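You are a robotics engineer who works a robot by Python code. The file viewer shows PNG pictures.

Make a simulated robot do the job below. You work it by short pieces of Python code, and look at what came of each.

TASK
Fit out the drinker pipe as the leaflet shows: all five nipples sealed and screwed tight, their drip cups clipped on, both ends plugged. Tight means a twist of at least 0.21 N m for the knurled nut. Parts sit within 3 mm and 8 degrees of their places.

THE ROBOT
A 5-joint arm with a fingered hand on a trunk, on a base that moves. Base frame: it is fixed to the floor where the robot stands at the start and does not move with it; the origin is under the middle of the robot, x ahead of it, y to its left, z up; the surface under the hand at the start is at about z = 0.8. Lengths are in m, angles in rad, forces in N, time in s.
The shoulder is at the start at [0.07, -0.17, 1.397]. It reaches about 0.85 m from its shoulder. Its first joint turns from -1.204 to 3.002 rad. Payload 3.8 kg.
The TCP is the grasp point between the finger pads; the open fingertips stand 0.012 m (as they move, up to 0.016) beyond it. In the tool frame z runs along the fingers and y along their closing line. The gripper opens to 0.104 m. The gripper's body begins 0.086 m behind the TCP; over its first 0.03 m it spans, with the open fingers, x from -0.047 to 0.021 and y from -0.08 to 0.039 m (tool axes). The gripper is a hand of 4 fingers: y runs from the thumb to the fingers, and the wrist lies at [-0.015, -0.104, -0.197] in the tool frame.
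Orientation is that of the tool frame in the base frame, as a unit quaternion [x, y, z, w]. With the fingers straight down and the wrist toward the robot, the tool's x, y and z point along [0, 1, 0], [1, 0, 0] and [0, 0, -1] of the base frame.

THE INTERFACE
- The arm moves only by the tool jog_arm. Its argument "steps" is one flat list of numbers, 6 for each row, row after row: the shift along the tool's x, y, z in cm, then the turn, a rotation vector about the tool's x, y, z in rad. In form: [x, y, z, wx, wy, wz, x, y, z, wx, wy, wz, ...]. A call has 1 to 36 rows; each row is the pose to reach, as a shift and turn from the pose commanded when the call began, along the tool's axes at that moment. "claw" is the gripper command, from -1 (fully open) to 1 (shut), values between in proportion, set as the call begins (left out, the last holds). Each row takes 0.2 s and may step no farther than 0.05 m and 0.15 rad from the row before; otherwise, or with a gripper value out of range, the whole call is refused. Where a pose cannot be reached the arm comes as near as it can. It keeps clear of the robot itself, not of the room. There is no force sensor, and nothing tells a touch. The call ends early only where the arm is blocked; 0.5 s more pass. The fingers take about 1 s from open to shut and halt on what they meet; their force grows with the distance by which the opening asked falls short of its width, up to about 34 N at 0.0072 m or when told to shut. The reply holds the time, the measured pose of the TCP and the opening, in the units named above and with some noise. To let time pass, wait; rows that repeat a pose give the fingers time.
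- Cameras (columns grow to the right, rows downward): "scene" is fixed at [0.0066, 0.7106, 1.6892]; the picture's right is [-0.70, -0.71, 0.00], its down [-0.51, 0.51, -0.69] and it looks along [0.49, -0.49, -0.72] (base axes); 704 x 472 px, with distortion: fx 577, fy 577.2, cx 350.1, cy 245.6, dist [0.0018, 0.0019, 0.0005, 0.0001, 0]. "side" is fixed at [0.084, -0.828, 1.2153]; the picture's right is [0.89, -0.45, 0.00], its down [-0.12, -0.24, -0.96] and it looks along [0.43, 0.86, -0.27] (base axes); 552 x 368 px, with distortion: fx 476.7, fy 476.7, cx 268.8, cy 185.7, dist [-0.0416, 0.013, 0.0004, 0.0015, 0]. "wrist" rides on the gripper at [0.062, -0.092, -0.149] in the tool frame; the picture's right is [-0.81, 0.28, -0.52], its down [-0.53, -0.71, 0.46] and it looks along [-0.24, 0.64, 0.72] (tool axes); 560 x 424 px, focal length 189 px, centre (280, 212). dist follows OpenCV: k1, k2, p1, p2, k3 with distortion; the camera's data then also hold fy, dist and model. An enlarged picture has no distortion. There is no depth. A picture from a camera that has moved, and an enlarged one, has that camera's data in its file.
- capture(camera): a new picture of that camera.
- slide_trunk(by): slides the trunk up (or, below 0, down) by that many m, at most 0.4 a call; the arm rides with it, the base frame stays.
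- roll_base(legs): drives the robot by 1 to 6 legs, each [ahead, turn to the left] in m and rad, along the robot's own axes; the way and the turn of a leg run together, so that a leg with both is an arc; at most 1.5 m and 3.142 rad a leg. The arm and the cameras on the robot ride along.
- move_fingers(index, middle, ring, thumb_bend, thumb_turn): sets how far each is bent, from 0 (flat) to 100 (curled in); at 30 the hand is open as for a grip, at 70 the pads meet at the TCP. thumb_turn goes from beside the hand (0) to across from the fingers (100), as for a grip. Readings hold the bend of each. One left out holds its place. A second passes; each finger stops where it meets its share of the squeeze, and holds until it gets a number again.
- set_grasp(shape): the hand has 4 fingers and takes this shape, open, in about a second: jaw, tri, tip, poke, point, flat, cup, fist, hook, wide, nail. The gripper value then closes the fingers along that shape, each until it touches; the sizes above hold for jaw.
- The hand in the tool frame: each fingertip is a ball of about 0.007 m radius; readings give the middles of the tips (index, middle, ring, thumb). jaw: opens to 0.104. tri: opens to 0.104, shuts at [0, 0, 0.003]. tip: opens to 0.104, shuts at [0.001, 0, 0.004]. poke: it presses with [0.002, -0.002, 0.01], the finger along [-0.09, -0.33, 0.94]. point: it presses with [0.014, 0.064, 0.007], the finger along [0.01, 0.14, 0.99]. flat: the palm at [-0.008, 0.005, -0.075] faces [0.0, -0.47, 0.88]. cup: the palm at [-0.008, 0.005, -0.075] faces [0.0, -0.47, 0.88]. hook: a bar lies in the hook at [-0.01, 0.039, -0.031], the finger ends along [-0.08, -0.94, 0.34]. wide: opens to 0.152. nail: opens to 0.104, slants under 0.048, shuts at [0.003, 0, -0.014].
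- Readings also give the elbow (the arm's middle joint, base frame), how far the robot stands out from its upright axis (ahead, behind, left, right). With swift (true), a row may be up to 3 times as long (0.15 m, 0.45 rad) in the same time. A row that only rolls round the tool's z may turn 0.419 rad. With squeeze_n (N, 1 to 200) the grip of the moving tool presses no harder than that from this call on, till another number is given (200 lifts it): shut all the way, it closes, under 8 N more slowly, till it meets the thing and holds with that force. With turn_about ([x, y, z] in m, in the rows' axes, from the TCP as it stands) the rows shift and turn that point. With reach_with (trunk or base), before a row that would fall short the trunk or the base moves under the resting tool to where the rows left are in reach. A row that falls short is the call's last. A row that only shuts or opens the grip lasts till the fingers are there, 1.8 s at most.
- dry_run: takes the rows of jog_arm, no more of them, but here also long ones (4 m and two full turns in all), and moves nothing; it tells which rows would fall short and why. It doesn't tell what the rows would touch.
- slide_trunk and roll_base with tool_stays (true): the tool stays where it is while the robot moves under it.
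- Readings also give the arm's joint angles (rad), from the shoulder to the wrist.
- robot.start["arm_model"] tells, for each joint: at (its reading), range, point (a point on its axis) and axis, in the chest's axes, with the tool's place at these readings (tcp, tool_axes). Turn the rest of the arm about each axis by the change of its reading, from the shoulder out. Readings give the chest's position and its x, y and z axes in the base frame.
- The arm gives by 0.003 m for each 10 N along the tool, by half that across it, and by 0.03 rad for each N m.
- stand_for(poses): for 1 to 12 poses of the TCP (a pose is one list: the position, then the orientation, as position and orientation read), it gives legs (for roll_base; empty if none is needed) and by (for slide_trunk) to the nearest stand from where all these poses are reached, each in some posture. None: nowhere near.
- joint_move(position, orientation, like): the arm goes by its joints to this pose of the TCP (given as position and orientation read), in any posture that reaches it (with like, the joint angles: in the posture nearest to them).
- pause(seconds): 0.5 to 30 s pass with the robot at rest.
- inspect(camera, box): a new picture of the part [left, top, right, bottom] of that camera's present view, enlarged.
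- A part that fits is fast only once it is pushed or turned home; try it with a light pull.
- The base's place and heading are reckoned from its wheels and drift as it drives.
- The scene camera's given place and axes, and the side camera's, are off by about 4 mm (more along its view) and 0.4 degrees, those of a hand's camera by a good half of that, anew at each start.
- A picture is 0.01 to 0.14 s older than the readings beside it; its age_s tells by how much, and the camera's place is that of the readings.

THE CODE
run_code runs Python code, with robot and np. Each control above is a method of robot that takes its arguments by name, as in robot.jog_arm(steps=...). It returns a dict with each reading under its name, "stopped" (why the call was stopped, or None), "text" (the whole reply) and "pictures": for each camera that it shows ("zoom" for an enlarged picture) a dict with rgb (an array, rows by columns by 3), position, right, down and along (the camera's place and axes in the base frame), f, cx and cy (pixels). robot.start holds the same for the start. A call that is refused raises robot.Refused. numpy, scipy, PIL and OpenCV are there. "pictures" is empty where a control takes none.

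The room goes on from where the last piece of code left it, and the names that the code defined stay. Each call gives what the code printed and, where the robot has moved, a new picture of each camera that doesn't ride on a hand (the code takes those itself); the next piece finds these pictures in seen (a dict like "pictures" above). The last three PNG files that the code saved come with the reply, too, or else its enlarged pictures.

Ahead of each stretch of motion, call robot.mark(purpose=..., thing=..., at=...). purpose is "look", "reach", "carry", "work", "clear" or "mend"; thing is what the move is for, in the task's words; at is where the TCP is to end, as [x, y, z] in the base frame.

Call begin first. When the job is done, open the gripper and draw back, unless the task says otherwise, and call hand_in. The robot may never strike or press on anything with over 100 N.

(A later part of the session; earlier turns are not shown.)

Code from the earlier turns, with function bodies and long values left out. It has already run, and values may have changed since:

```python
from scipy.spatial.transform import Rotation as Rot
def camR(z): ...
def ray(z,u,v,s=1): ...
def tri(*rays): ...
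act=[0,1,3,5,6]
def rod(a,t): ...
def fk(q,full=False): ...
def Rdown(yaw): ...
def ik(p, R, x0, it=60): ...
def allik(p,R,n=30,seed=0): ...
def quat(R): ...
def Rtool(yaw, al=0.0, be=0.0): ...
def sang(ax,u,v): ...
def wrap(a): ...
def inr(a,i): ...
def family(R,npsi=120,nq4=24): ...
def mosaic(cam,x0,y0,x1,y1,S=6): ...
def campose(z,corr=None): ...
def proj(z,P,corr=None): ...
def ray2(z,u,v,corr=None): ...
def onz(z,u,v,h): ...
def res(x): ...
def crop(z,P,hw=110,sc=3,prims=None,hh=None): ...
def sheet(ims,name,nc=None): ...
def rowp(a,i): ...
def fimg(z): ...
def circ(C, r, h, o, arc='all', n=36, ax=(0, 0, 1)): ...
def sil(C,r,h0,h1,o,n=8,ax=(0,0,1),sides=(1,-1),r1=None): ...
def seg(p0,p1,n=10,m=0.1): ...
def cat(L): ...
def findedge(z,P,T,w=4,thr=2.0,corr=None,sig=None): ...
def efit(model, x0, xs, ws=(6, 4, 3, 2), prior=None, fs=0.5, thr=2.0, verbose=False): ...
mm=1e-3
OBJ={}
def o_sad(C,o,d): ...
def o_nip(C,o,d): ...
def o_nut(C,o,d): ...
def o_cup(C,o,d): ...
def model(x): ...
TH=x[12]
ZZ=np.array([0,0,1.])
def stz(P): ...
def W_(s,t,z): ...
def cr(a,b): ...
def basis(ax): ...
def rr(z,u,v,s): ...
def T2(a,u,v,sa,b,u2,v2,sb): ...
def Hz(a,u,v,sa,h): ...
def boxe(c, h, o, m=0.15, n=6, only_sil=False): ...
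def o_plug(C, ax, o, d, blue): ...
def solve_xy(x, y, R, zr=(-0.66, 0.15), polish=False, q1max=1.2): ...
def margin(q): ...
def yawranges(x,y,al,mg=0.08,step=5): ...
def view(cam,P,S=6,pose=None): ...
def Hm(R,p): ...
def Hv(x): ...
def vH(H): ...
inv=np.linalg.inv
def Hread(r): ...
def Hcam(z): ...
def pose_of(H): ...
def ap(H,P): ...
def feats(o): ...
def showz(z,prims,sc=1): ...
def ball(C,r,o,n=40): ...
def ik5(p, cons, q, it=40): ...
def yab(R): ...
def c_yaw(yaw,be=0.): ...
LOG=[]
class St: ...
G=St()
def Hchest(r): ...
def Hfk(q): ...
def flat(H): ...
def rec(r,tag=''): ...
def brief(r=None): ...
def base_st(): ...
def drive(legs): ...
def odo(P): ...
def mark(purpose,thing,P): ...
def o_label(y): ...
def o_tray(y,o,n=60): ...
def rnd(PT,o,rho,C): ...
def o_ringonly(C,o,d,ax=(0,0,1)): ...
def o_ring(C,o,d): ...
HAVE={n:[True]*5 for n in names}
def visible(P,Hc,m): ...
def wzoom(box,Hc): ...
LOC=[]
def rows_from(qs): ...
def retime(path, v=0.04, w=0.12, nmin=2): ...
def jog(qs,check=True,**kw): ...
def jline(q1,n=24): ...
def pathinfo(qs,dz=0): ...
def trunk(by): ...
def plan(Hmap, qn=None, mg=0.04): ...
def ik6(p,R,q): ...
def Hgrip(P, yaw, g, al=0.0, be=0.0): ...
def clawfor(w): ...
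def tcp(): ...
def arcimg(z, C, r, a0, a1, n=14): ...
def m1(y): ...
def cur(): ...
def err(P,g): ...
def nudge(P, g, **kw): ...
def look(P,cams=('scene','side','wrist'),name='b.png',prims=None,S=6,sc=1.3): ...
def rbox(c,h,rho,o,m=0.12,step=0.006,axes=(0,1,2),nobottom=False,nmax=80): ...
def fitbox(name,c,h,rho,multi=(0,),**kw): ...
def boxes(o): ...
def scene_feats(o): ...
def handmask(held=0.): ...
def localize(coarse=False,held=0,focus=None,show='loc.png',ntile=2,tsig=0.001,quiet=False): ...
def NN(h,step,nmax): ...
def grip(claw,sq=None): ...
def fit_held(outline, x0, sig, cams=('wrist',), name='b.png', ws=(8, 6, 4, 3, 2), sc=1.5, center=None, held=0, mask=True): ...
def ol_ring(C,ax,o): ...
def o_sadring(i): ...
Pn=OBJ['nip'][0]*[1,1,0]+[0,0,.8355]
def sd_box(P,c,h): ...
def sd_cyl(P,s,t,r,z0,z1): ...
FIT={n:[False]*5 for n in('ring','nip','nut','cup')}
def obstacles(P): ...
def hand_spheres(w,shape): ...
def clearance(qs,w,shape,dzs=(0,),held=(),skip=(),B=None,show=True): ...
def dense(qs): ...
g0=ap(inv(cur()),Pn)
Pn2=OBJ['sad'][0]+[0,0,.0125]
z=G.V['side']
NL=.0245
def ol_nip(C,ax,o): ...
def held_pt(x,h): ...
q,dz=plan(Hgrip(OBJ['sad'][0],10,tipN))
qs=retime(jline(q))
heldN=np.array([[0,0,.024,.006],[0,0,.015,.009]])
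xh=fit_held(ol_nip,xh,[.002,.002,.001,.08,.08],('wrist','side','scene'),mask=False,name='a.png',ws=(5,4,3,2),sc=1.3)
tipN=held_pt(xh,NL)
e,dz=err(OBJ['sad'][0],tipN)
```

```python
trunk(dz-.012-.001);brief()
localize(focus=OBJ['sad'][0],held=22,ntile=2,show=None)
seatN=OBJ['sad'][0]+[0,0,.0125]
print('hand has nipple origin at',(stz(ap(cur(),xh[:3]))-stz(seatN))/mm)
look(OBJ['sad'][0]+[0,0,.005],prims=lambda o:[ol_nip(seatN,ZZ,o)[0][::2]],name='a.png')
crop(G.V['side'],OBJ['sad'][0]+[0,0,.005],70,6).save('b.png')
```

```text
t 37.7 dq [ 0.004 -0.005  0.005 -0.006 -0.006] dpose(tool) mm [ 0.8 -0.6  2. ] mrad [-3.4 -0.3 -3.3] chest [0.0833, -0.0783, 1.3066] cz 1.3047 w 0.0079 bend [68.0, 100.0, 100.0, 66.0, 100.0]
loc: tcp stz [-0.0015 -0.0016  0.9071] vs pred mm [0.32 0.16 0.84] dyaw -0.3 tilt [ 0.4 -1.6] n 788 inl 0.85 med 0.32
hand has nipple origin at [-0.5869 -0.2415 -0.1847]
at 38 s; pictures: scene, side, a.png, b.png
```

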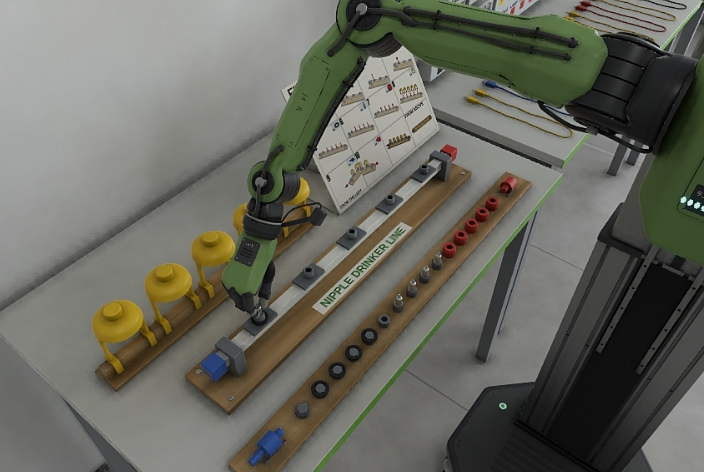

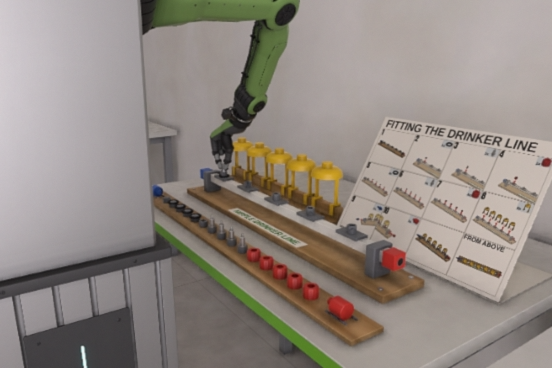

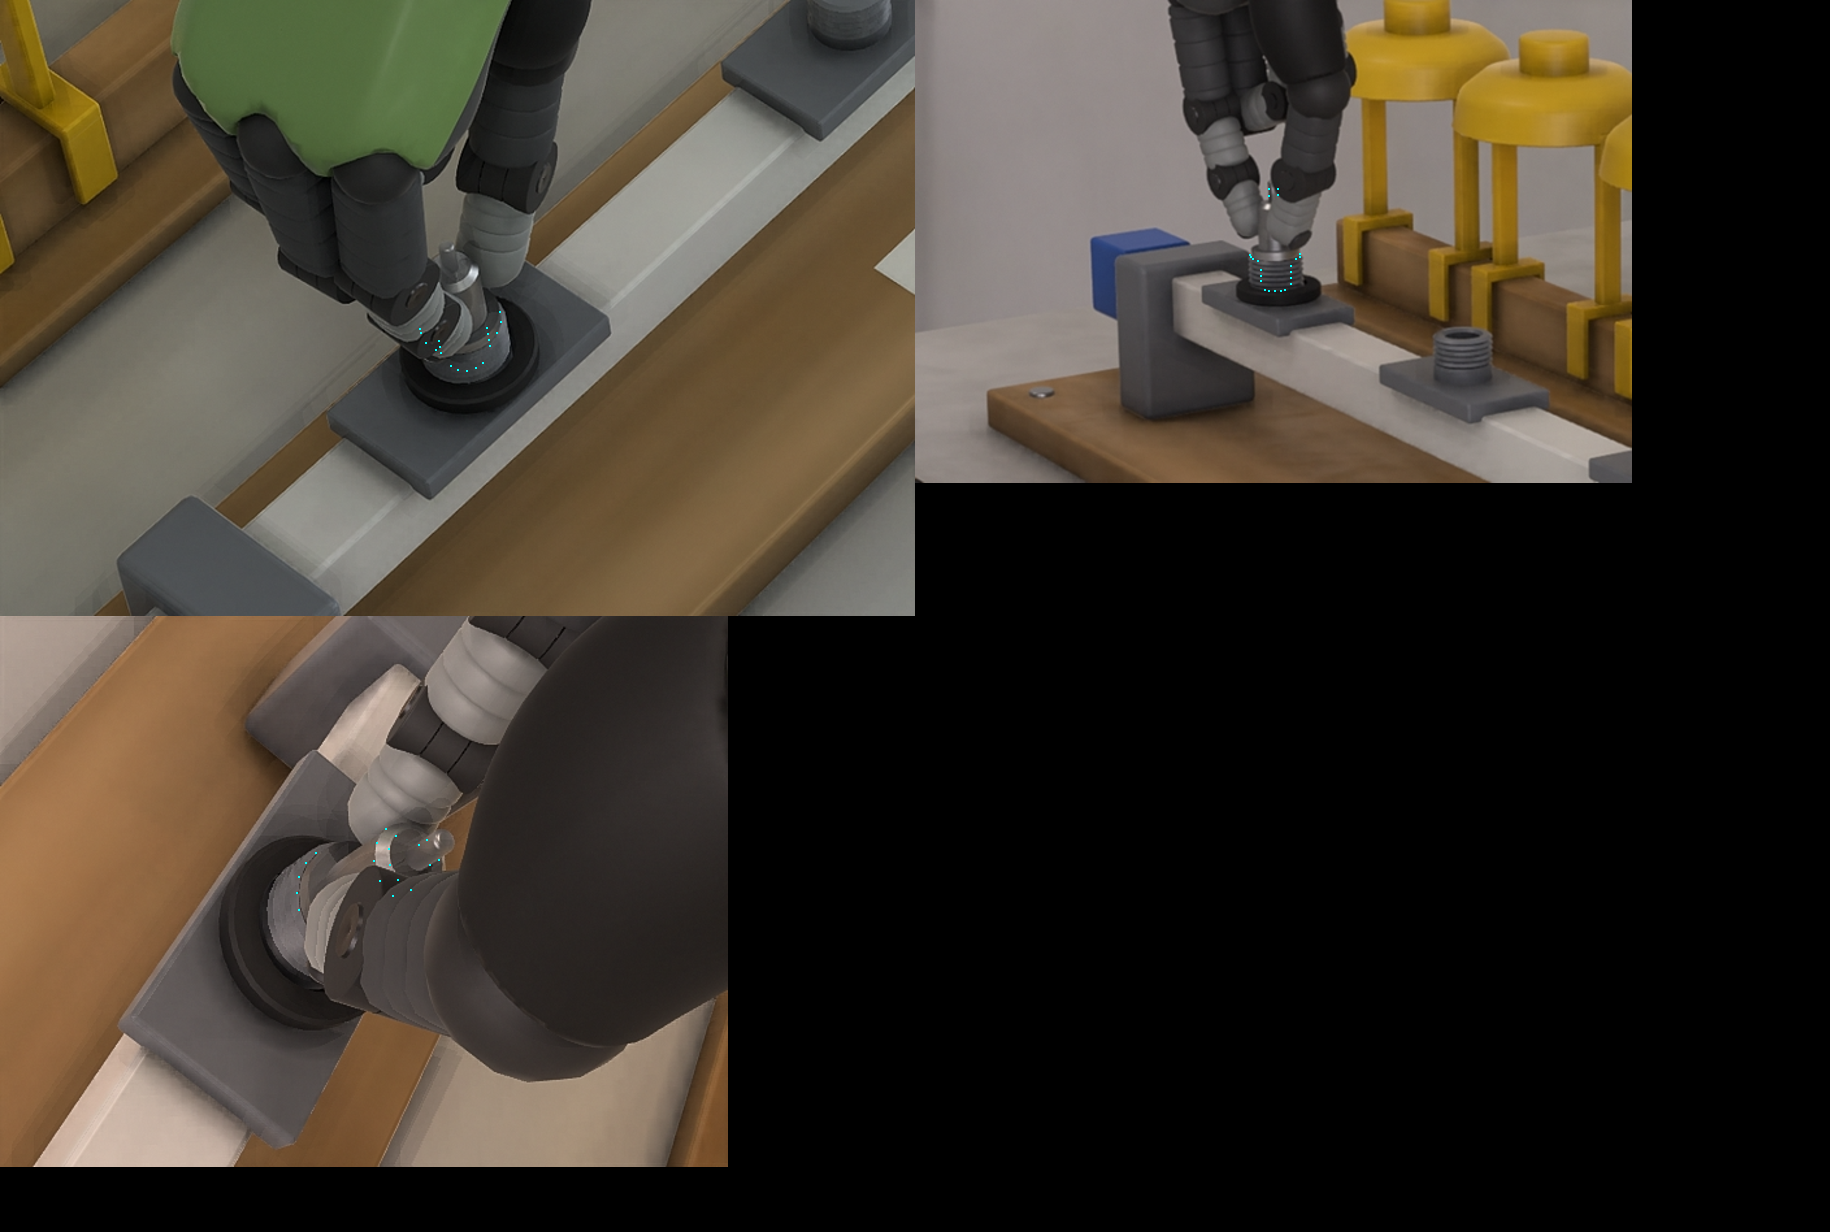

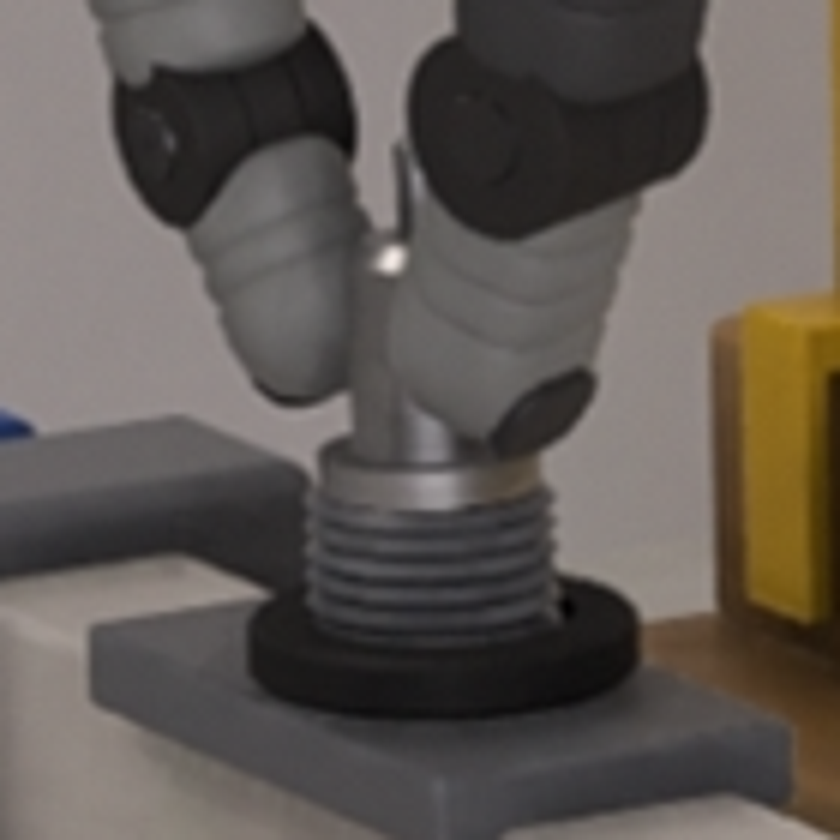

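```python
mark('clear','nipple 1',ap(cur(),[0,0,-.04]))
grip(clawfor(.03));FIT['nip'][0]=True;HAVE['sad'][0]=False
def zcurve(x,y,al=0,be=0,mg=0.06):
    out=[]
    for yw in range(-40,111,10):
        s=[q for q in solve_xy(x,y,Rtool(np.radians(yw),np.radians(al),np.radians(be))) if margin(q)>mg]
        out.append('%4d'%(s[-1][5]*1e3) if s else '   .')
    return ' '.join(out)
print('yaw          ',' '.join('%4d'%y for y in range(-40,111,10)))
for al in(-15,0,15):
    print('al',al)
    for x,y in((.3,-.525),(.36,-.525),(.42,-.525),(.36,-.45),(.42,-.45),(.3,-.37),(.36,-.37),(.42,-.37),(.48,-.37),(.36,-.3),(.42,-.3),(.48,-.3)):
        print('  %.2f %.3f '%(x,y),zcurve(x,y,al))
```

```text
grip t 39.2 w 0.0312 bend [58.0, 94.0, 95.0, 57.0, 100.0] tips [[0.0004, 0.0218, 0.0053], [-0.0079, -0.0033, -0.0489], [-0.025, -0.0071, -0.0567], [0.0001, -0.023, 0.0033]]
yaw            -40  -30  -20  -10    0   10   20   30   40   50   60   70   80   90  100  110
al -15
  0.30 -0.525     . -596 -475 -497 -505 -505 -500 -492 -482 -470 -457 -443    .    .    .    .
  0.36 -0.525  -578    .    . -439 -447 -452 -453 -448 -440 -429 -416 -401 -386 -372    .    .
  0.42 -0.525  -562 -627    . -413 -406 -405 -403 -398 -389 -377 -361 -342 -321 -300 -281 -267
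  0.36 -0.450  -493 -526 -582 -418 -427 -439 -446 -448 -446 -441 -433 -424 -414 -405    .    .
  0.42 -0.450  -470 -523    .    . -396 -395 -398 -399 -397 -391 -382 -371 -358 -345 -333 -326
  0.30 -0.370  -396 -416 -432 -395 -451 -462 -467 -469 -469 -467 -464 -459    .    .    .    .
  0.36 -0.370  -373 -417 -463 -531 -381 -393 -408 -419 -424 -426 -424 -420 -415 -409 -404    .
  0.42 -0.370     . -390 -462    . -381 -365 -367 -372 -376 -377 -374 -368 -360 -350  124  103
  0.48 -0.370     . -322 -437 -560    . -350 -333 -326 -321 -315 -306 -293  100   55   12  -27
  0.36 -0.300     .    .    . -404 -507    .    . -363 -377 -386 -391 -392 -391 -387  139  117
  0.42 -0.300     .    .    . -398    . -342 -326 -326 -333 -338 -340 -337 -332  104   73   46
  0.48 -0.300     .    .    . -363    .    . -307 -289 -281 -275 -267 -254   41  -15    .    .
al 0
  0.30 -0.525  -477 -491 -498 -497 -492 -484 -474 -462 -449 -436    .    .    .    .    .    .
  0.36 -0.525     . -447 -450 -451 -449 -442 -433 -420 -407 -392 -377 -364    .    .    .    .
  0.42 -0.525     .    . -414 -408 -402 -394 -382 -367 -349 -329 -308 -287 -268 -256    .    .
  0.36 -0.450  -647 -432 -436 -443 -446 -446 -442 -436 -427 -417 -408 -399    .    .    .    .
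  0.42 -0.450     .    . -409 -404 -403 -400 -395 -386 -375 -362 -348 -335 -323 -317    .    .
  0.30 -0.370  -471 -413 -443 -459 -465 -468 -467 -464 -460 -455    .    .    .    .    .    .
  0.36 -0.370     . -594 -399 -406 -416 -422 -425 -424 -421 -415 -409 -403 -397    .    .    .
  0.42 -0.370  -512    .    . -382 -379 -380 -380 -377 -371 -362 -352 -341  125  103   91 -328
  0.48 -0.370  -494    .    . -367 -348 -337 -327 -317 -303 -286   99   50    0  -49    .  -92
  0.36 -0.300  -381 -453 -576 -358 -364 -375 -384 -389 -391 -389 -386 -381 -375  119  102 -372
  0.42 -0.300  -352 -456 -612 -361 -345 -342 -343 -343 -340 -334 -325 -314   71   41   18 -280
  0.48 -0.300     . -435    .    . -328 -308 -295 -283 -269 -250 -223  -28    .    .    .    .
al 15
  0.30 -0.525  -515 -507 -496 -483 -467 -450 -433 -415 -399    .    .    .    .    .    .    .
  0.36 -0.525  -455 -455 -450 -439 -425 -408 -388 -368 -347 -328 -312    .    .    .    .    .
  0.42 -0.525  -410 -407 -400 -389 -373 -352 -327 -298 -266 -229 -188  -93    .    .    .    .
  0.36 -0.450  -443 -451 -452 -448 -440 -429 -416 -402 -387 -373 -362    .    .    .    .    .
  0.42 -0.450  -402 -402 -403 -399 -390 -378 -362 -343 -322  124 -280 -265 -260    .    .    .
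  0.30 -0.370     . -498 -486 -479 -473 -465 -457 -448 -439    .    .    .    .    .    .    .
  0.36 -0.370  -396 -413 -424 -429 -428 -423 -416 -406 -395 -384 -374 -367    .    .    .    .
  0.42 -0.370  -380 -375 -378 -381 -379 -374 -364 -350 -334  141  105   74   53   46 -290    .
  0.48 -0.370     . -354 -341 -333 -324 -311 -293  144   84   15    .    .    .    .    .    .
  0.36 -0.300  -505    . -369 -383 -391 -394 -392 -386 -378 -368  140  111   86   70 -343    .
  0.42 -0.300  -553 -344 -339 -342 -345 -344 -339 -329 -314  104   59   16  -24  -55 -209    .
  0.48 -0.300     .    . -318 -304 -294 -283 -266 -241   39    .    .    .    .    .    .    .
at 39 s; pictures: scene, side
```

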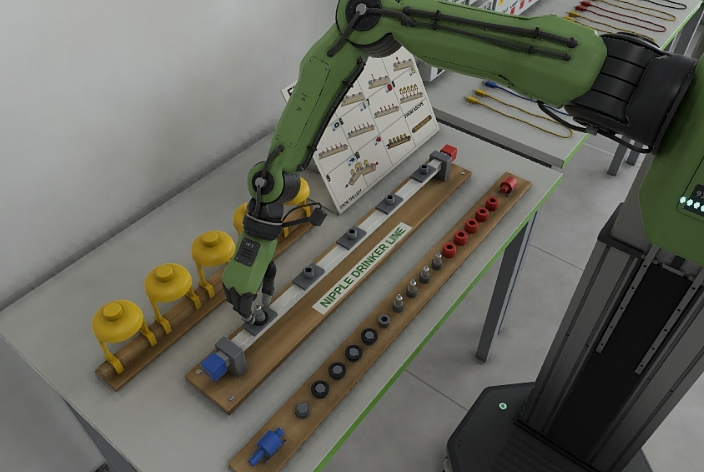

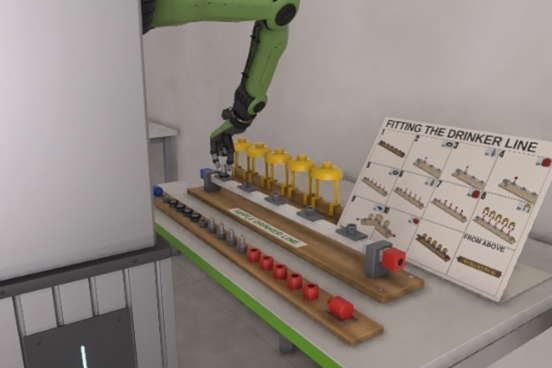

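```python
def ik_near(p,R,q,g=np.zeros(3),wv=(1,1,1),it=30):
    # tool point g exactly at p (chest frame), orientation as near R as the five joints allow; wv: weights about tool x,y,z
    q=np.array(q[:5],float);Wm=np.diag(wv)@R.T
    for _ in range(it):
        pp,RR,pts,axs=fk(q,True);pg=pp+RR@g;er=Rot.from_matrix(R@RR.T).as_rotvec()
        J=np.zeros((6,5))
        for i in range(5): J[:3,i]=300*cr(axs[i],pg-pts[i]);J[3:,i]=Wm@axs[i]
        e=np.r_[300*(p-pg),Wm@er];dq=np.linalg.solve(J.T@J+1e-8*np.eye(5),J.T@e);q+=dq*min(1,0.2/np.abs(dq).max())
        if np.abs(dq).max()<1e-6: break
    return q,R.T@er,np.linalg.norm(p-pg)
def stroke(x,y,al,yc,z=None,span=60):
    S=[q for q in solve_xy(x,y,Rtool(np.radians(yc),np.radians(al))) if margin(q)>0.05 and q[5]<-0.1]
    if not S: return None
    s=max(S,key=lambda s:s[5]);p=np.array([x,y,s[5] if z is None else z]);out={}
    for sg in(1,-1):
        q=s[:5]
        for k in range(0,span//10+1):
            yw=yc+sg*10*k;q,er,ep=ik_near(p,Rtool(np.radians(yw),np.radians(al)),q,wv=(1,1,10))
            if ep>1e-4 or margin(q)<0.04: break
            out[yw]=np.degrees(er[:2])
    return s[5],dict(sorted(out.items()))
for x,y in((.30,-.525),(.34,-.525),(.38,-.525),(.42,-.525),(.46,-.525),(.42,-.45),(.42,-.37)):
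    for al,yc in((-15,20),(-15,40),(0,0),(0,20),(10,0)):
        s=stroke(x,y,al,yc)
        if s: print(x,y,al,yc,'z%.3f'%s[0],' '.join('%d:(%.0f,%.0f)'%(k,v[0],v[1]) for k,v in s[1].items()))
```

```text
0.3 -0.525 -15 20 z-0.501 -40:(4,1) -30:(3,0) -20:(2,0) -10:(0,0) 0:(-1,-0) 10:(-1,-0) 20:(-0,-0) 30:(2,3) 40:(1,9) 50:(-1,15)
0.3 -0.525 -15 40 z-0.482 -20:(1,-0) -10:(-2,1) 0:(-5,2) 10:(-8,-11) 20:(-3,-10) 30:(-0,-5) 40:(0,-0) 50:(-2,5) 60:(-6,10) 70:(-11,13) 80:(-18,12)
0.3 -0.525 0 0 z-0.493 -60:(7,-1) -50:(5,-2) -40:(2,-1) -30:(0,-0) -20:(-1,0) -10:(-2,-0) 0:(-0,-0) 10:(3,3) 20:(4,7) 30:(4,13) 40:(3,20) 50:(-1,26)
0.3 -0.525 0 20 z-0.474 -20:(-12,-15) -10:(-8,-12) 0:(-5,-9) 10:(-2,-5) 20:(-0,-0) 30:(0,5) 40:(-2,10) 50:(-7,13)
0.3 -0.525 10 0 z-0.478 -30:(-12,-7) -20:(-8,-6) -10:(-4,-3) 0:(-0,-0) 10:(3,5) 20:(4,11) 30:(3,17) 40:(-0,23) 50:(-7,26)
0.34 -0.525 -15 20 z-0.469 -40:(7,3) -30:(7,1) -20:(6,-0) -10:(4,-0) 0:(1,-0) 10:(-0,-0) 20:(-0,-0) 30:(1,3) 40:(1,8) 50:(-1,14) 60:(-6,19)
0.34 -0.525 -15 40 z-0.456 -20:(5,-2) -10:(0,-0) 0:(-3,3) 10:(-3,-15) 20:(-1,-11) 30:(0,-5) 40:(0,-0) 50:(-2,5) 60:(-7,8) 70:(-13,7)
0.34 -0.525 0 0 z-0.464 -60:(10,-1) -50:(9,-3) -40:(5,-4) -30:(2,-2) -20:(-1,0) -10:(-2,-0) 0:(-0,-0) 10:(3,3) 20:(4,7) 30:(4,13) 40:(2,20) 50:(-2,25) 60:(-8,30)
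0.34 -0.525 0 20 z-0.448 -20:(-10,-18) -10:(-6,-14) 0:(-3,-10) 10:(-1,-5) 20:(-0,-0) 30:(-1,5) 40:(-4,9) 50:(-9,10)
0.34 -0.525 10 0 z-0.451 -30:(-11,-11) -20:(-7,-8) -10:(-3,-4) 0:(-0,-0) 10:(2,5) 20:(3,11) 30:(1,17)
0.38 -0.525 -15 20 z-0.437 -40:(9,6) -30:(11,3) -20:(10,-1) -10:(7,-2) 0:(3,-1) 10:(0,-0) 20:(-0,-0) 30:(1,3) 40:(1,8) 50:(-2,13) 60:(-7,17)
0.38 -0.525 -15 40 z-0.425 10:(0,-16) 20:(1,-11) 30:(1,-5) 40:(0,-0) 50:(-3,4) 60:(-8,6) 70:(-12,4) 80:(-15,2)
0.38 -0.525 0 0 z-0.434 0:(-0,-0) 10:(3,4) 20:(4,9) 30:(4,15) 40:(1,21)
0.38 -0.525 0 20 z-0.417 -40:(-18,-28) -30:(-13,-25) -20:(-8,-21) -10:(-5,-16) 0:(-2,-11) 10:(-0,-5) 20:(0,-0) 30:(-2,5) 40:(-5,8) 50:(-9,8)
0.38 -0.525 10 0 z-0.420 -40:(-15,-18) -30:(-10,-14) -20:(-6,-10) -10:(-3,-5) 0:(-0,-0) 10:(1,6) 20:(-0,11) 30:(-7,14) 40:(-12,14)
0.42 -0.525 -15 20 z-0.403 -30:(9,-4) -20:(6,-1) -10:(3,0) 0:(1,1) 10:(1,2) 20:(0,-0) 30:(-4,2) 40:(-8,4) 50:(-11,4) 60:(-14,4) 70:(-16,3) 80:(-18,1)
0.42 -0.525 -15 40 z-0.390 0:(2,-23) 10:(3,-17) 20:(3,-10) 30:(2,-5) 40:(0,-0) 50:(-4,3) 60:(-8,4) 70:(-11,4) 80:(-14,3) 90:(-16,0)
0.42 -0.525 0 0 z-0.403 -10:(1,-6) 0:(0,-0) 10:(-3,4) 20:(-6,7) 30:(-10,9) 40:(-13,9)
0.42 -0.525 0 20 z-0.383 -40:(-17,-31) -30:(-11,-27) -20:(-6,-23) -10:(-3,-17) 0:(-0,-11) 10:(1,-5) 20:(0,-0) 30:(-2,4) 40:(-6,7) 50:(-9,8) 60:(-12,8)
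0.42 -0.525 10 0 z-0.386 -60:(-27,-25) -50:(-20,-24) -40:(-14,-21) -30:(-9,-17) -20:(-5,-12) -10:(-2,-6) 0:(-0,-0) 10:(-0,6) 20:(-3,10) 30:(-7,13) 40:(-11,14)
0.46 -0.525 -15 20 z-0.369 -40:(18,-12) -30:(14,-6) -20:(10,-2) -10:(7,0) 0:(5,1) 10:(4,0) 20:(0,-0) 30:(-4,2) 40:(-7,3) 50:(-11,4) 60:(-14,4) 70:(-17,3) 80:(-19,1)
0.46 -0.525 -15 40 z-0.349 -20:(0,-38) -10:(4,-31) 0:(6,-23) 10:(6,-16) 20:(5,-10) 30:(3,-4) 40:(0,-0) 50:(-4,3) 60:(-7,4) 70:(-11,4) 80:(-14,3) 90:(-16,1)
0.46 -0.525 0 0 z-0.370 -50:(13,-12) -40:(12,-6) -30:(10,-2) -20:(9,-1) -10:(4,-4) 0:(0,-0) 10:(-3,4) 20:(-6,7) 30:(-10,9) 40:(-13,10) 50:(-16,9)
0.46 -0.525 0 20 z-0.342 -40:(-16,-34) -30:(-10,-30) -20:(-4,-24) -10:(-1,-18) 0:(1,-12) 10:(1,-5) 20:(0,-0) 30:(-3,4) 40:(-6,7) 50:(-9,8) 60:(-12,8) 70:(-14,7)
0.46 -0.525 10 0 z-0.347 -50:(-19,-26) -40:(-13,-23) -30:(-8,-18) -20:(-3,-13) -10:(-1,-6) 0:(0,-0) 10:(-1,6) 20:(-4,10) 30:(-7,13) 40:(-11,14) 50:(-14,14)
0.42 -0.45 -15 20 z-0.398 -10:(2,-0) 0:(-0,-0) 10:(-1,-1) 20:(0,0) 30:(2,-4) 40:(-1,1) 50:(-4,2) 60:(-7,3) 70:(-10,2) 80:(-12,1)
0.42 -0.45 -15 40 z-0.398 -20:(6,-3) -10:(2,-0) 0:(-0,-0) 10:(-1,-1) 20:(0,1) 30:(2,-5) 40:(0,-0) 50:(-4,2) 60:(-7,3) 70:(-10,2) 80:(-12,1) 90:(-13,0)
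0.42 -0.45 0 0 z-0.403 -30:(4,-2) -20:(2,-0) -10:(1,0) 0:(0,-0) 10:(-2,1) 20:(-5,3) 30:(-8,5) 40:(-10,6) 50:(-12,6) 60:(-14,6)
0.42 -0.45 0 20 z-0.395 10:(1,-5) 20:(0,-0) 30:(-3,3) 40:(-6,5) 50:(-9,6) 60:(-11,6) 70:(-13,5)
0.42 -0.45 10 0 z-0.397 -10:(-1,-7) 0:(0,-0) 10:(-2,5) 20:(-5,8) 30:(-8,10) 40:(-11,11) 50:(-14,10)
0.42 -0.37 -15 20 z-0.367 -20:(10,-6) -10:(6,-2) 0:(2,-0) 10:(-0,-0) 20:(0,0) 30:(0,4)
0.42 -0.37 -15 40 z-0.377 -10:(5,-2) 0:(1,-0) 10:(-2,-0) 20:(-3,-2) 30:(-2,-2) 40:(0,0) 50:(1,-1) 60:(-2,1) 70:(-4,2) 80:(-6,2) 90:(-8,1) 100:(-9,-0)
0.42 -0.37 0 0 z-0.380 -30:(5,-4) -20:(3,-1) -10:(1,-0) 0:(0,0) 10:(0,0) 20:(0,-0) 30:(-2,1) 40:(-5,3) 50:(-7,4) 60:(-9,4)
0.42 -0.37 0 20 z-0.380 -30:(5,-4) -20:(2,-1) -10:(1,-0) 0:(-0,-0) 10:(0,0) 20:(0,-0) 30:(-2,1) 40:(-5,3) 50:(-7,4) 60:(-9,4) 70:(-10,4) 80:(-11,3)
0.42 -0.37 10 0 z-0.381 -40:(2,-3) -30:(0,-0) -20:(-1,0) -10:(-0,-0) 0:(0,-0) 10:(-2,2) 20:(-4,4) 30:(-7,7) 40:(-9,8) 50:(-11,8) 60:(-13,8)
at 39 s; pictures: none, as the robot has not moved
```

```python
def Bshift(d): return flat(G.B)@Hm(np.eye(3),[d,0,0])@inv(flat(G.B))@G.B
def plan_at(H,d,qn=None):
    B=G.B;G.B=Bshift(d)
    try: return plan(H,qn)
    finally: G.B=B
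def xof(P): return ap(inv(G.B),P)[0]
gU=np.array([.0002,-.0005,.004]);Pu=OBJ['nut'][0]-[0,0,.0085]
trunk(.036)
mark('reach','knurled nut 1',Pu)
d=xof(Pu)-0.37;q,dz=plan_at(Hgrip(Pu,40,gU),d);print(d,q,dz)
qs=retime(jline(q));pathinfo(qs);c=clearance(dense(qs),.038,'tip')
c2=min(clearance([q],.038,'tip',B=Bshift(d*k),show=False) for k in np.linspace(0,1,12));print(c2)
assert c>.004 and c2>.015
jog(qs,claw=clawfor(.038));drive([[float(d),0]]);brief()
localize(coarse=True,focus=Pu,ntile=3,show='a.png');e,dz=err(Pu,gU);print(base_st())
z=view('scene',OBJ['sad'][0]+[0,0,.005]);showz(z,[ol_nip(seatN,ZZ,campose(z)[1])[0][::3]],1.5).save('b.png')
```

```text
-0.3529441212268848 [-0.9563  1.7862  1.8392  0.1369  1.2177] -0.10108783278424519
path n 6 z [0.939 0.933 0.929 0.926 0.925 0.926] max tilt 0.8
clearance [('sad0', 20.5, 0), ('plate0', 50.8, 4), ('pipe', 56.4, 3)]
0.065096564197836
EXTRA {'out of reach, approached as far as the arm can': "row 3 (row 3: the arm can't take that pose from this posture; short by 0.012 m and 0.035 rad)"}
base s,t,h [ 0.7626 -0.5266 90.322 ] [0.1325, -0.4243, 1.714]
t 43.7 dq [ 0.022 -0.016 -0.183  0.02   0.215] dpose(tool) mm [-77.4 -28.2  -5.2] mrad [ 14.7  -0.7 280.1] chest [0.1296, -0.421, 1.3401] cz 1.3407 w 0.0372 bend [55.0, 93.0, 95.0, 56.0, 100.0]
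coarse [ 4.7956 -0.0008 -0.0152]
loc: tcp stz [ 0.405  -0.1549  0.9281] vs pred mm [15.87 -3.28  2.53] dyaw 9.5 tilt [-0.1  0.1] n 573 inl 0.47 med 0.87
target - grip: tool x,y mm [-8.74  2.51] dz mm -103.6
[ 0.7813 -0.5265 90.8646]
at 44 s; pictures: scene, side, a.png, b.png
```

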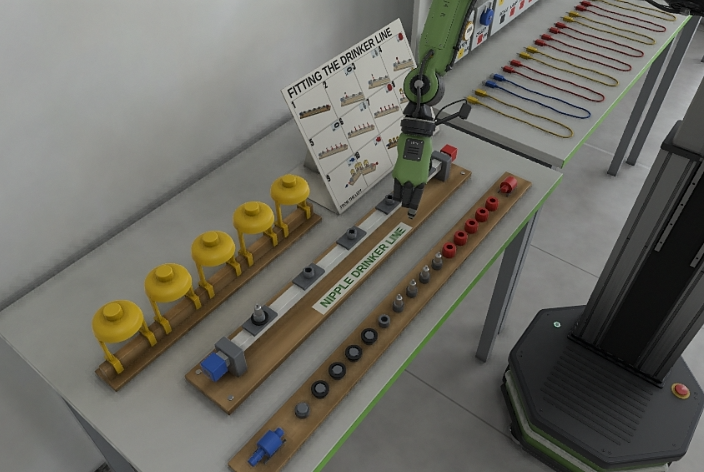

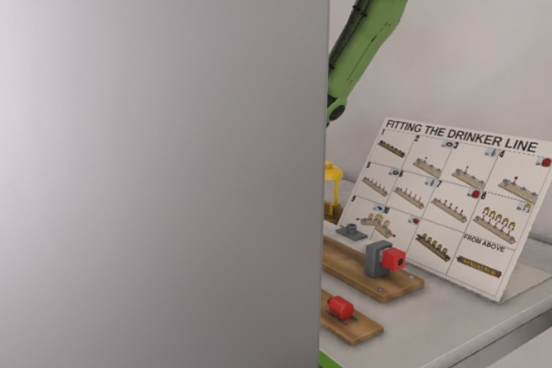

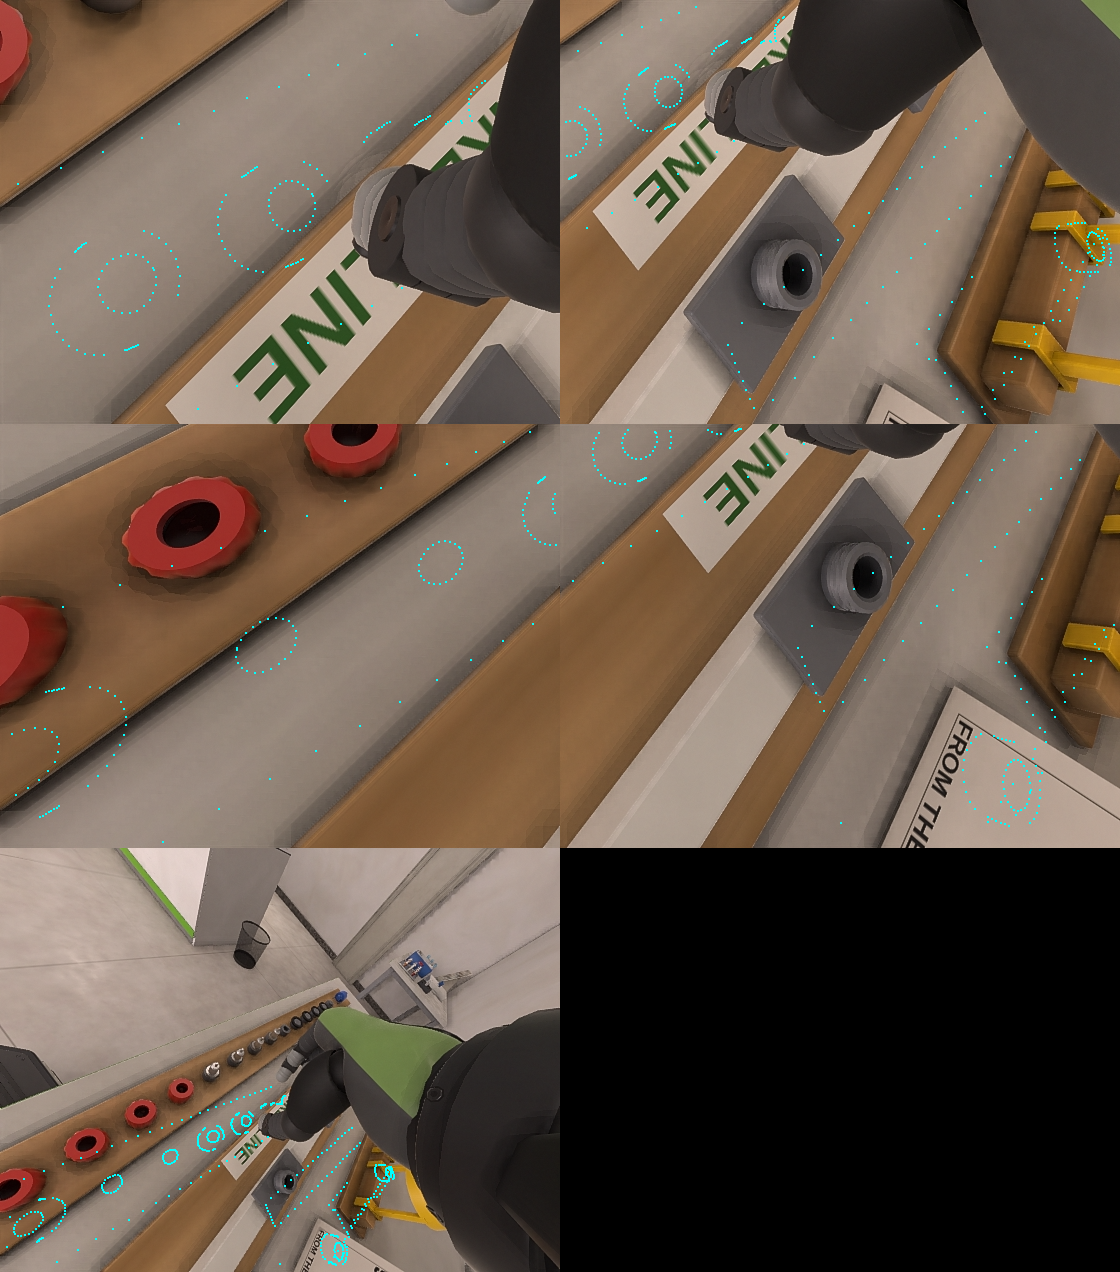

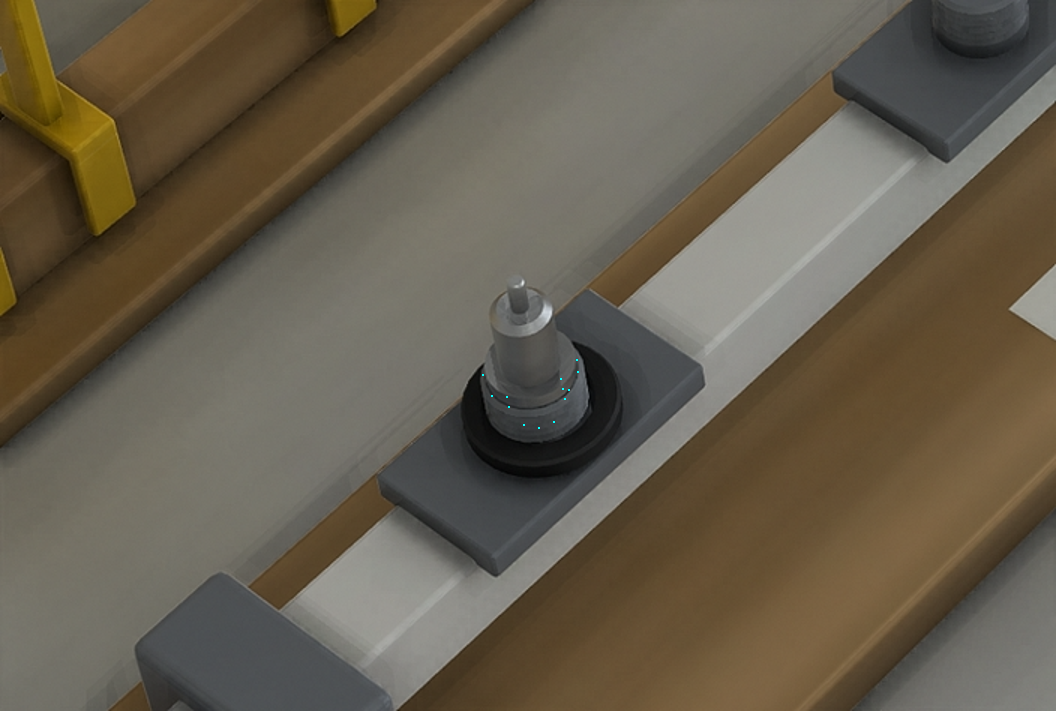

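```python
print(G.txt)
LOC.pop()
off=np.mean([np.array(r['joint angles'])[act]-q for tag,q,cz,r in LOG[1:-2]],axis=0);print('mean joint offset',off)
def resync():
    G.q=np.array(G.last['joint angles'])[act]-off
resync()
G.B=Hm(Rot.from_euler('z',TH+np.radians(90.322)).as_matrix(),W_(.7626,-.5266,G.cz+.0005))
localize(coarse=True,focus=Pu,ntile=3,show='a.png');print(base_st(),G.B[2,3]-G.cz)
def jog(qs,check=True,**kw):
    st=rows_from(qs)
    if check:
        d=robot.dry_run(steps=st)
        if 'every row is in reach' not in d: raise RuntimeError(d['text'])
    r=robot.jog_arm(steps=st,**kw);G.q=np.array(qs[-1][:5]);rec(r,'jog');G.txt=r['text']
    extra=[k for k in r if k not in robot.start and k!='pictures']
    if extra or r['stopped']:
        resync();raise RuntimeError(str({k:r[k] for k in extra})+str(r['stopped']))
    return r
def Jac(q):
    pp,RR,pts,axs=fk(q,True);return np.array([np.r_[cr(axs[i],pp-pts[i]),0.3*axs[i]] for i in range(5)]).T
for t_ in np.linspace(0,1,6):
    qq=np.array([-0.91,1.75,1.47,0.2,1.61])*(1-t_)+q*t_;J=Jac(qq);print(np.round(qq,2),np.linalg.svd(J)[1],np.linalg.svd(J[3:]/.3)[1])
```

```text
time: 41.3
position: [0.4778, 0.379, 0.9298]
orientation: [-0.273, 0.962, -0.008, 0.005]
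grip_width: 0.0372
shape: tip
bend: [55.0, 93.0, 95.0, 56.0, 100.0]
fingertips: [[0.0006, 0.0254, 0.0038], [-0.0089, -0.0032, -0.0474], [-0.025, -0.0073, -0.0549], [0.0004, -0.0273, 0.0028]]
joint angles: [-0.935, 1.77, 0.0, 1.656, 0.0, 0.154, 1.431]
elbow: [0.5626, 0.1295, 1.3552]
out of reach, approached as far as the arm can: row 3 (row 3: the arm can't take that pose from this posture; short by 0.012 m and 0.035 rad)
joints allow a turn about the tool's z of: [0.0, 0.0]
trunk travel left (down, up): [-0.794, 0.146]
robot x, y, heading: [0.0859, -0.08, 1.708]
stands out: [0.449, 0.272, 0.309, 0.578]
chest position: [0.0834, -0.0788, 1.3407]
chest axes: [[-0.1368, 0.9906, 0.0001], [-0.9906, -0.1368, 0.0004], [0.0004, 0.0, 1.0]]
mean joint offset [ 0.0015  0.0003  0.0015  0.0011 -0.    ]
coarse [12.8626  0.     -0.0016]
loc: tcp stz [ 0.3635 -0.0746  0.9282] vs pred mm [ 1.68 -0.13 -1.3 ] dyaw -0.4 tilt [0.6 0.4] n 1963 inl 0.81 med 0.35
[ 0.764  -0.5266 90.3003] -0.0004048097816615748
[-0.91  1.75  1.47  0.2   1.61] [0.7463 0.6388 0.3938 0.1393 0.1282] [1.4367 1.4126 0.9699]
[-0.92  1.76  1.54  0.19  1.53] [0.7409 0.6307 0.3916 0.1403 0.1285] [1.4402 1.4103 0.968 ]
[-0.93  1.76  1.62  0.17  1.45] [0.7363 0.6217 0.3893 0.1415 0.1284] [1.4442 1.4073 0.9663]
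[-0.94  1.77  1.69  0.16  1.37] [0.7323 0.6118 0.3869 0.1426 0.1281] [1.4486 1.4037 0.965 ]
[-0.95  1.78  1.77  0.15  1.3 ] [0.7289 0.6012 0.3843 0.1437 0.1276] [1.4532 1.3997 0.9639]
[-0.96  1.79  1.84  0.14  1.22] [0.7259 0.5899 0.3817 0.1445 0.1271] [1.4578 1.3954 0.9631]
at 44 s; pictures: a.png
```

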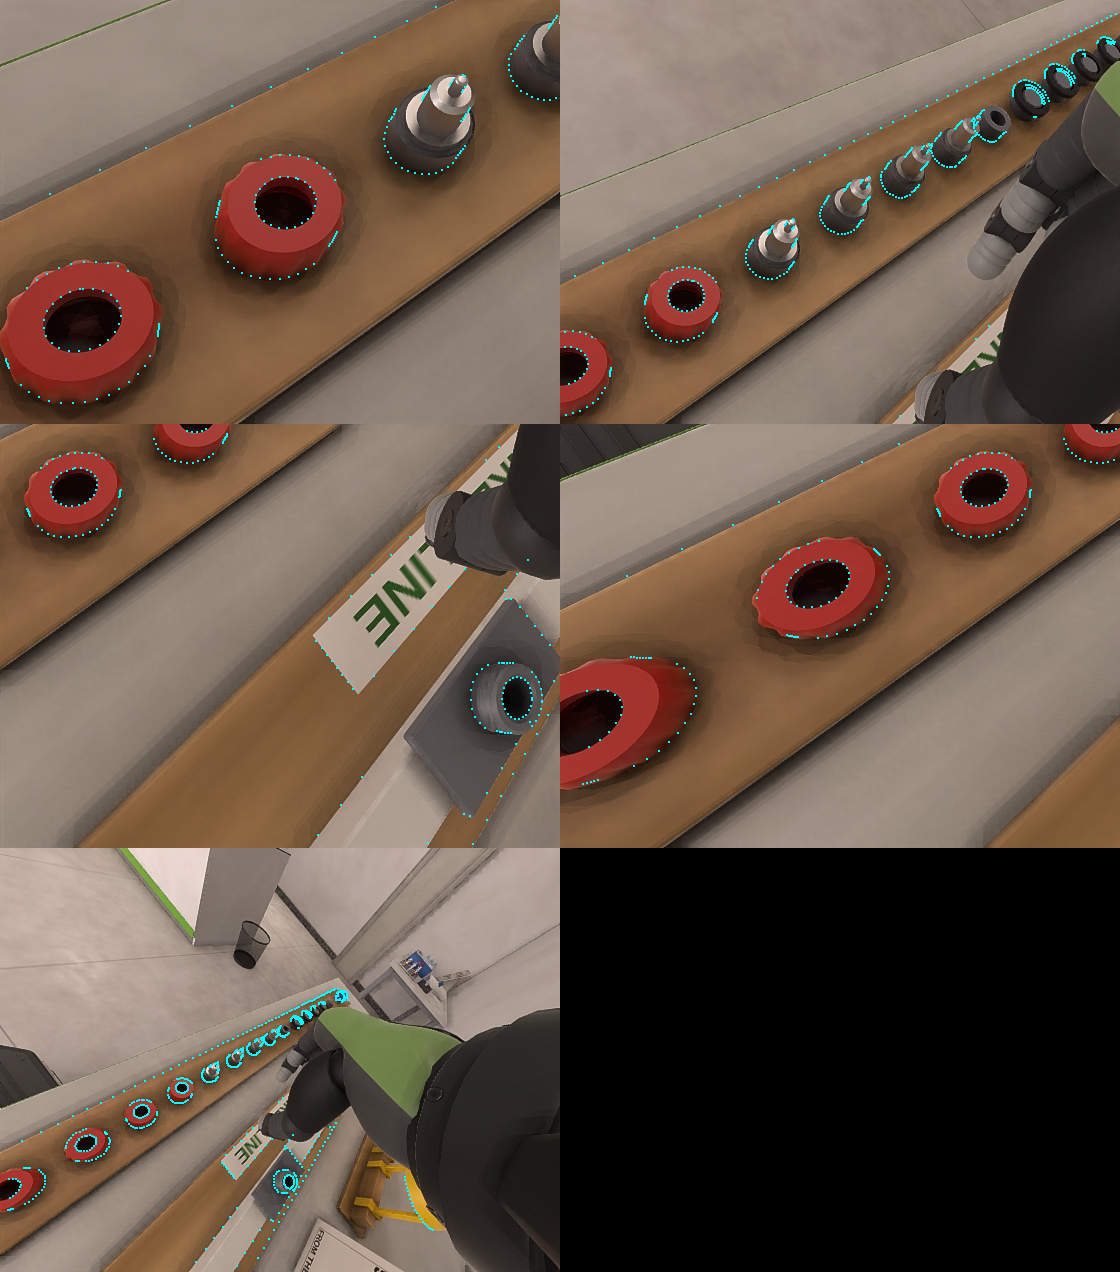

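```python
def retime(path,v=0.028,w=0.085,nmin=2):
    Hs=[Hfk(q) for q in path];c=[0]
    for a,b in zip(Hs[:-1],Hs[1:]):
        d=vH(inv(a)@b);c.append(c[-1]+max(np.linalg.norm(d[3:])/v,np.linalg.norm(d[:3])/w,1e-9))
    c=np.array(c);L=c[-1];n=max(nmin,int(np.ceil(L+(1.2 if L>0.5 else 0))))
    wts=np.ones(n)
    if n>=3: wts[0]=0.5;wts[-1]=0.3
    if n>=6: wts[1]=0.9;wts[-2]=0.7
    while L*wts.max()/wts.sum()>1.15: wts=np.insert(wts,len(wts)//2,1.)
    s=np.cumsum(wts)/wts.sum()*L;path=np.array(path)
    return [np.array([np.interp(si,c,path[:,j]) for j in range(5)]) for si in s]
q,dz=plan(Hgrip(Pu,40,gU));qs=retime(jline(q));pathinfo(qs);clearance(dense(qs),.038,'tip')
jog(qs);brief()
localize(focus=Pu,ntile=2,show=None);e,dz=err(Pu,gU)
if abs(e[0])>.0008 or abs(e[1])>.0015: dz=nudge(Pu,gU);brief()
c=clearance([G.q],.038,'tip',dzs=np.linspace(0,dz,12));assert c>.001
trunk(dz-.0006);brief();localize(focus=Pu,ntile=2,show=None);e,dz=err(Pu,gU)
look(Pu,('scene','wrist'))
```

```text
path n 5 z [0.926 0.923 0.921 0.92  0.92 ] max tilt 1.1
clearance [('sad3', 58.9, 0), ('nipT4', 59.9, 9), ('plate3', 63.2, 0)]
t 45.2 dq [ 0.     0.003  0.003 -0.001  0.005] dpose(tool) mm [ 1.  -0.5 -1.7] mrad [-3.4  3.2  0.1] chest [0.1294, -0.4212, 1.3406] cz 1.3407 w 0.0372 bend [55.0, 93.0, 95.0, 56.0, 100.0]
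loc: tcp stz [ 0.3982 -0.1512  0.92  ] vs pred mm [ 0.88 -1.21 -0.  ] dyaw -1.5 tilt [0.8 0.9] n 1173 inl 0.79 med 0.41
target - grip: tool x,y mm [-1.5 -0.1] dz mm -95.5
nudge dq [ 0.0007  0.0016 -0.0048  0.0049  0.0018] z moves mm 0.4
t 45.8 dq [0.001 0.001 0.001 0.001 0.003] dpose(tool) mm [ 0.4 -1.1 -1.6] mrad [-3.5  3.3  0.1] chest [0.1294, -0.4212, 1.3406] cz 1.3407 w 0.0372 bend [55.0, 93.0, 95.0, 56.0, 100.0]
clearance [('nipT4', 1.6, 0), ('tray0', 4.0, 0), ('nutT0', 4.1, 0)]
t 47.4 dq [ 0.001  0.001 -0.     0.005  0.005] dpose(tool) mm [ 1.9  2.  -1.4] mrad [-3.6  3.6  0.1] chest [0.1314, -0.4218, 1.2437] cz 1.2442 w 0.0372 bend [55.0, 93.0, 95.0, 56.0, 100.0]
loc: tcp stz [ 0.3969 -0.1487  0.8242] vs pred mm [-0.47  1.26  0.32] dyaw -0.7 tilt [0.5 0.2] n 564 inl 0.80 med 0.41
target - grip: tool x,y mm [1.27 0.44] dz mm 0.3
at 47 s; pictures: scene, side, b.png
```

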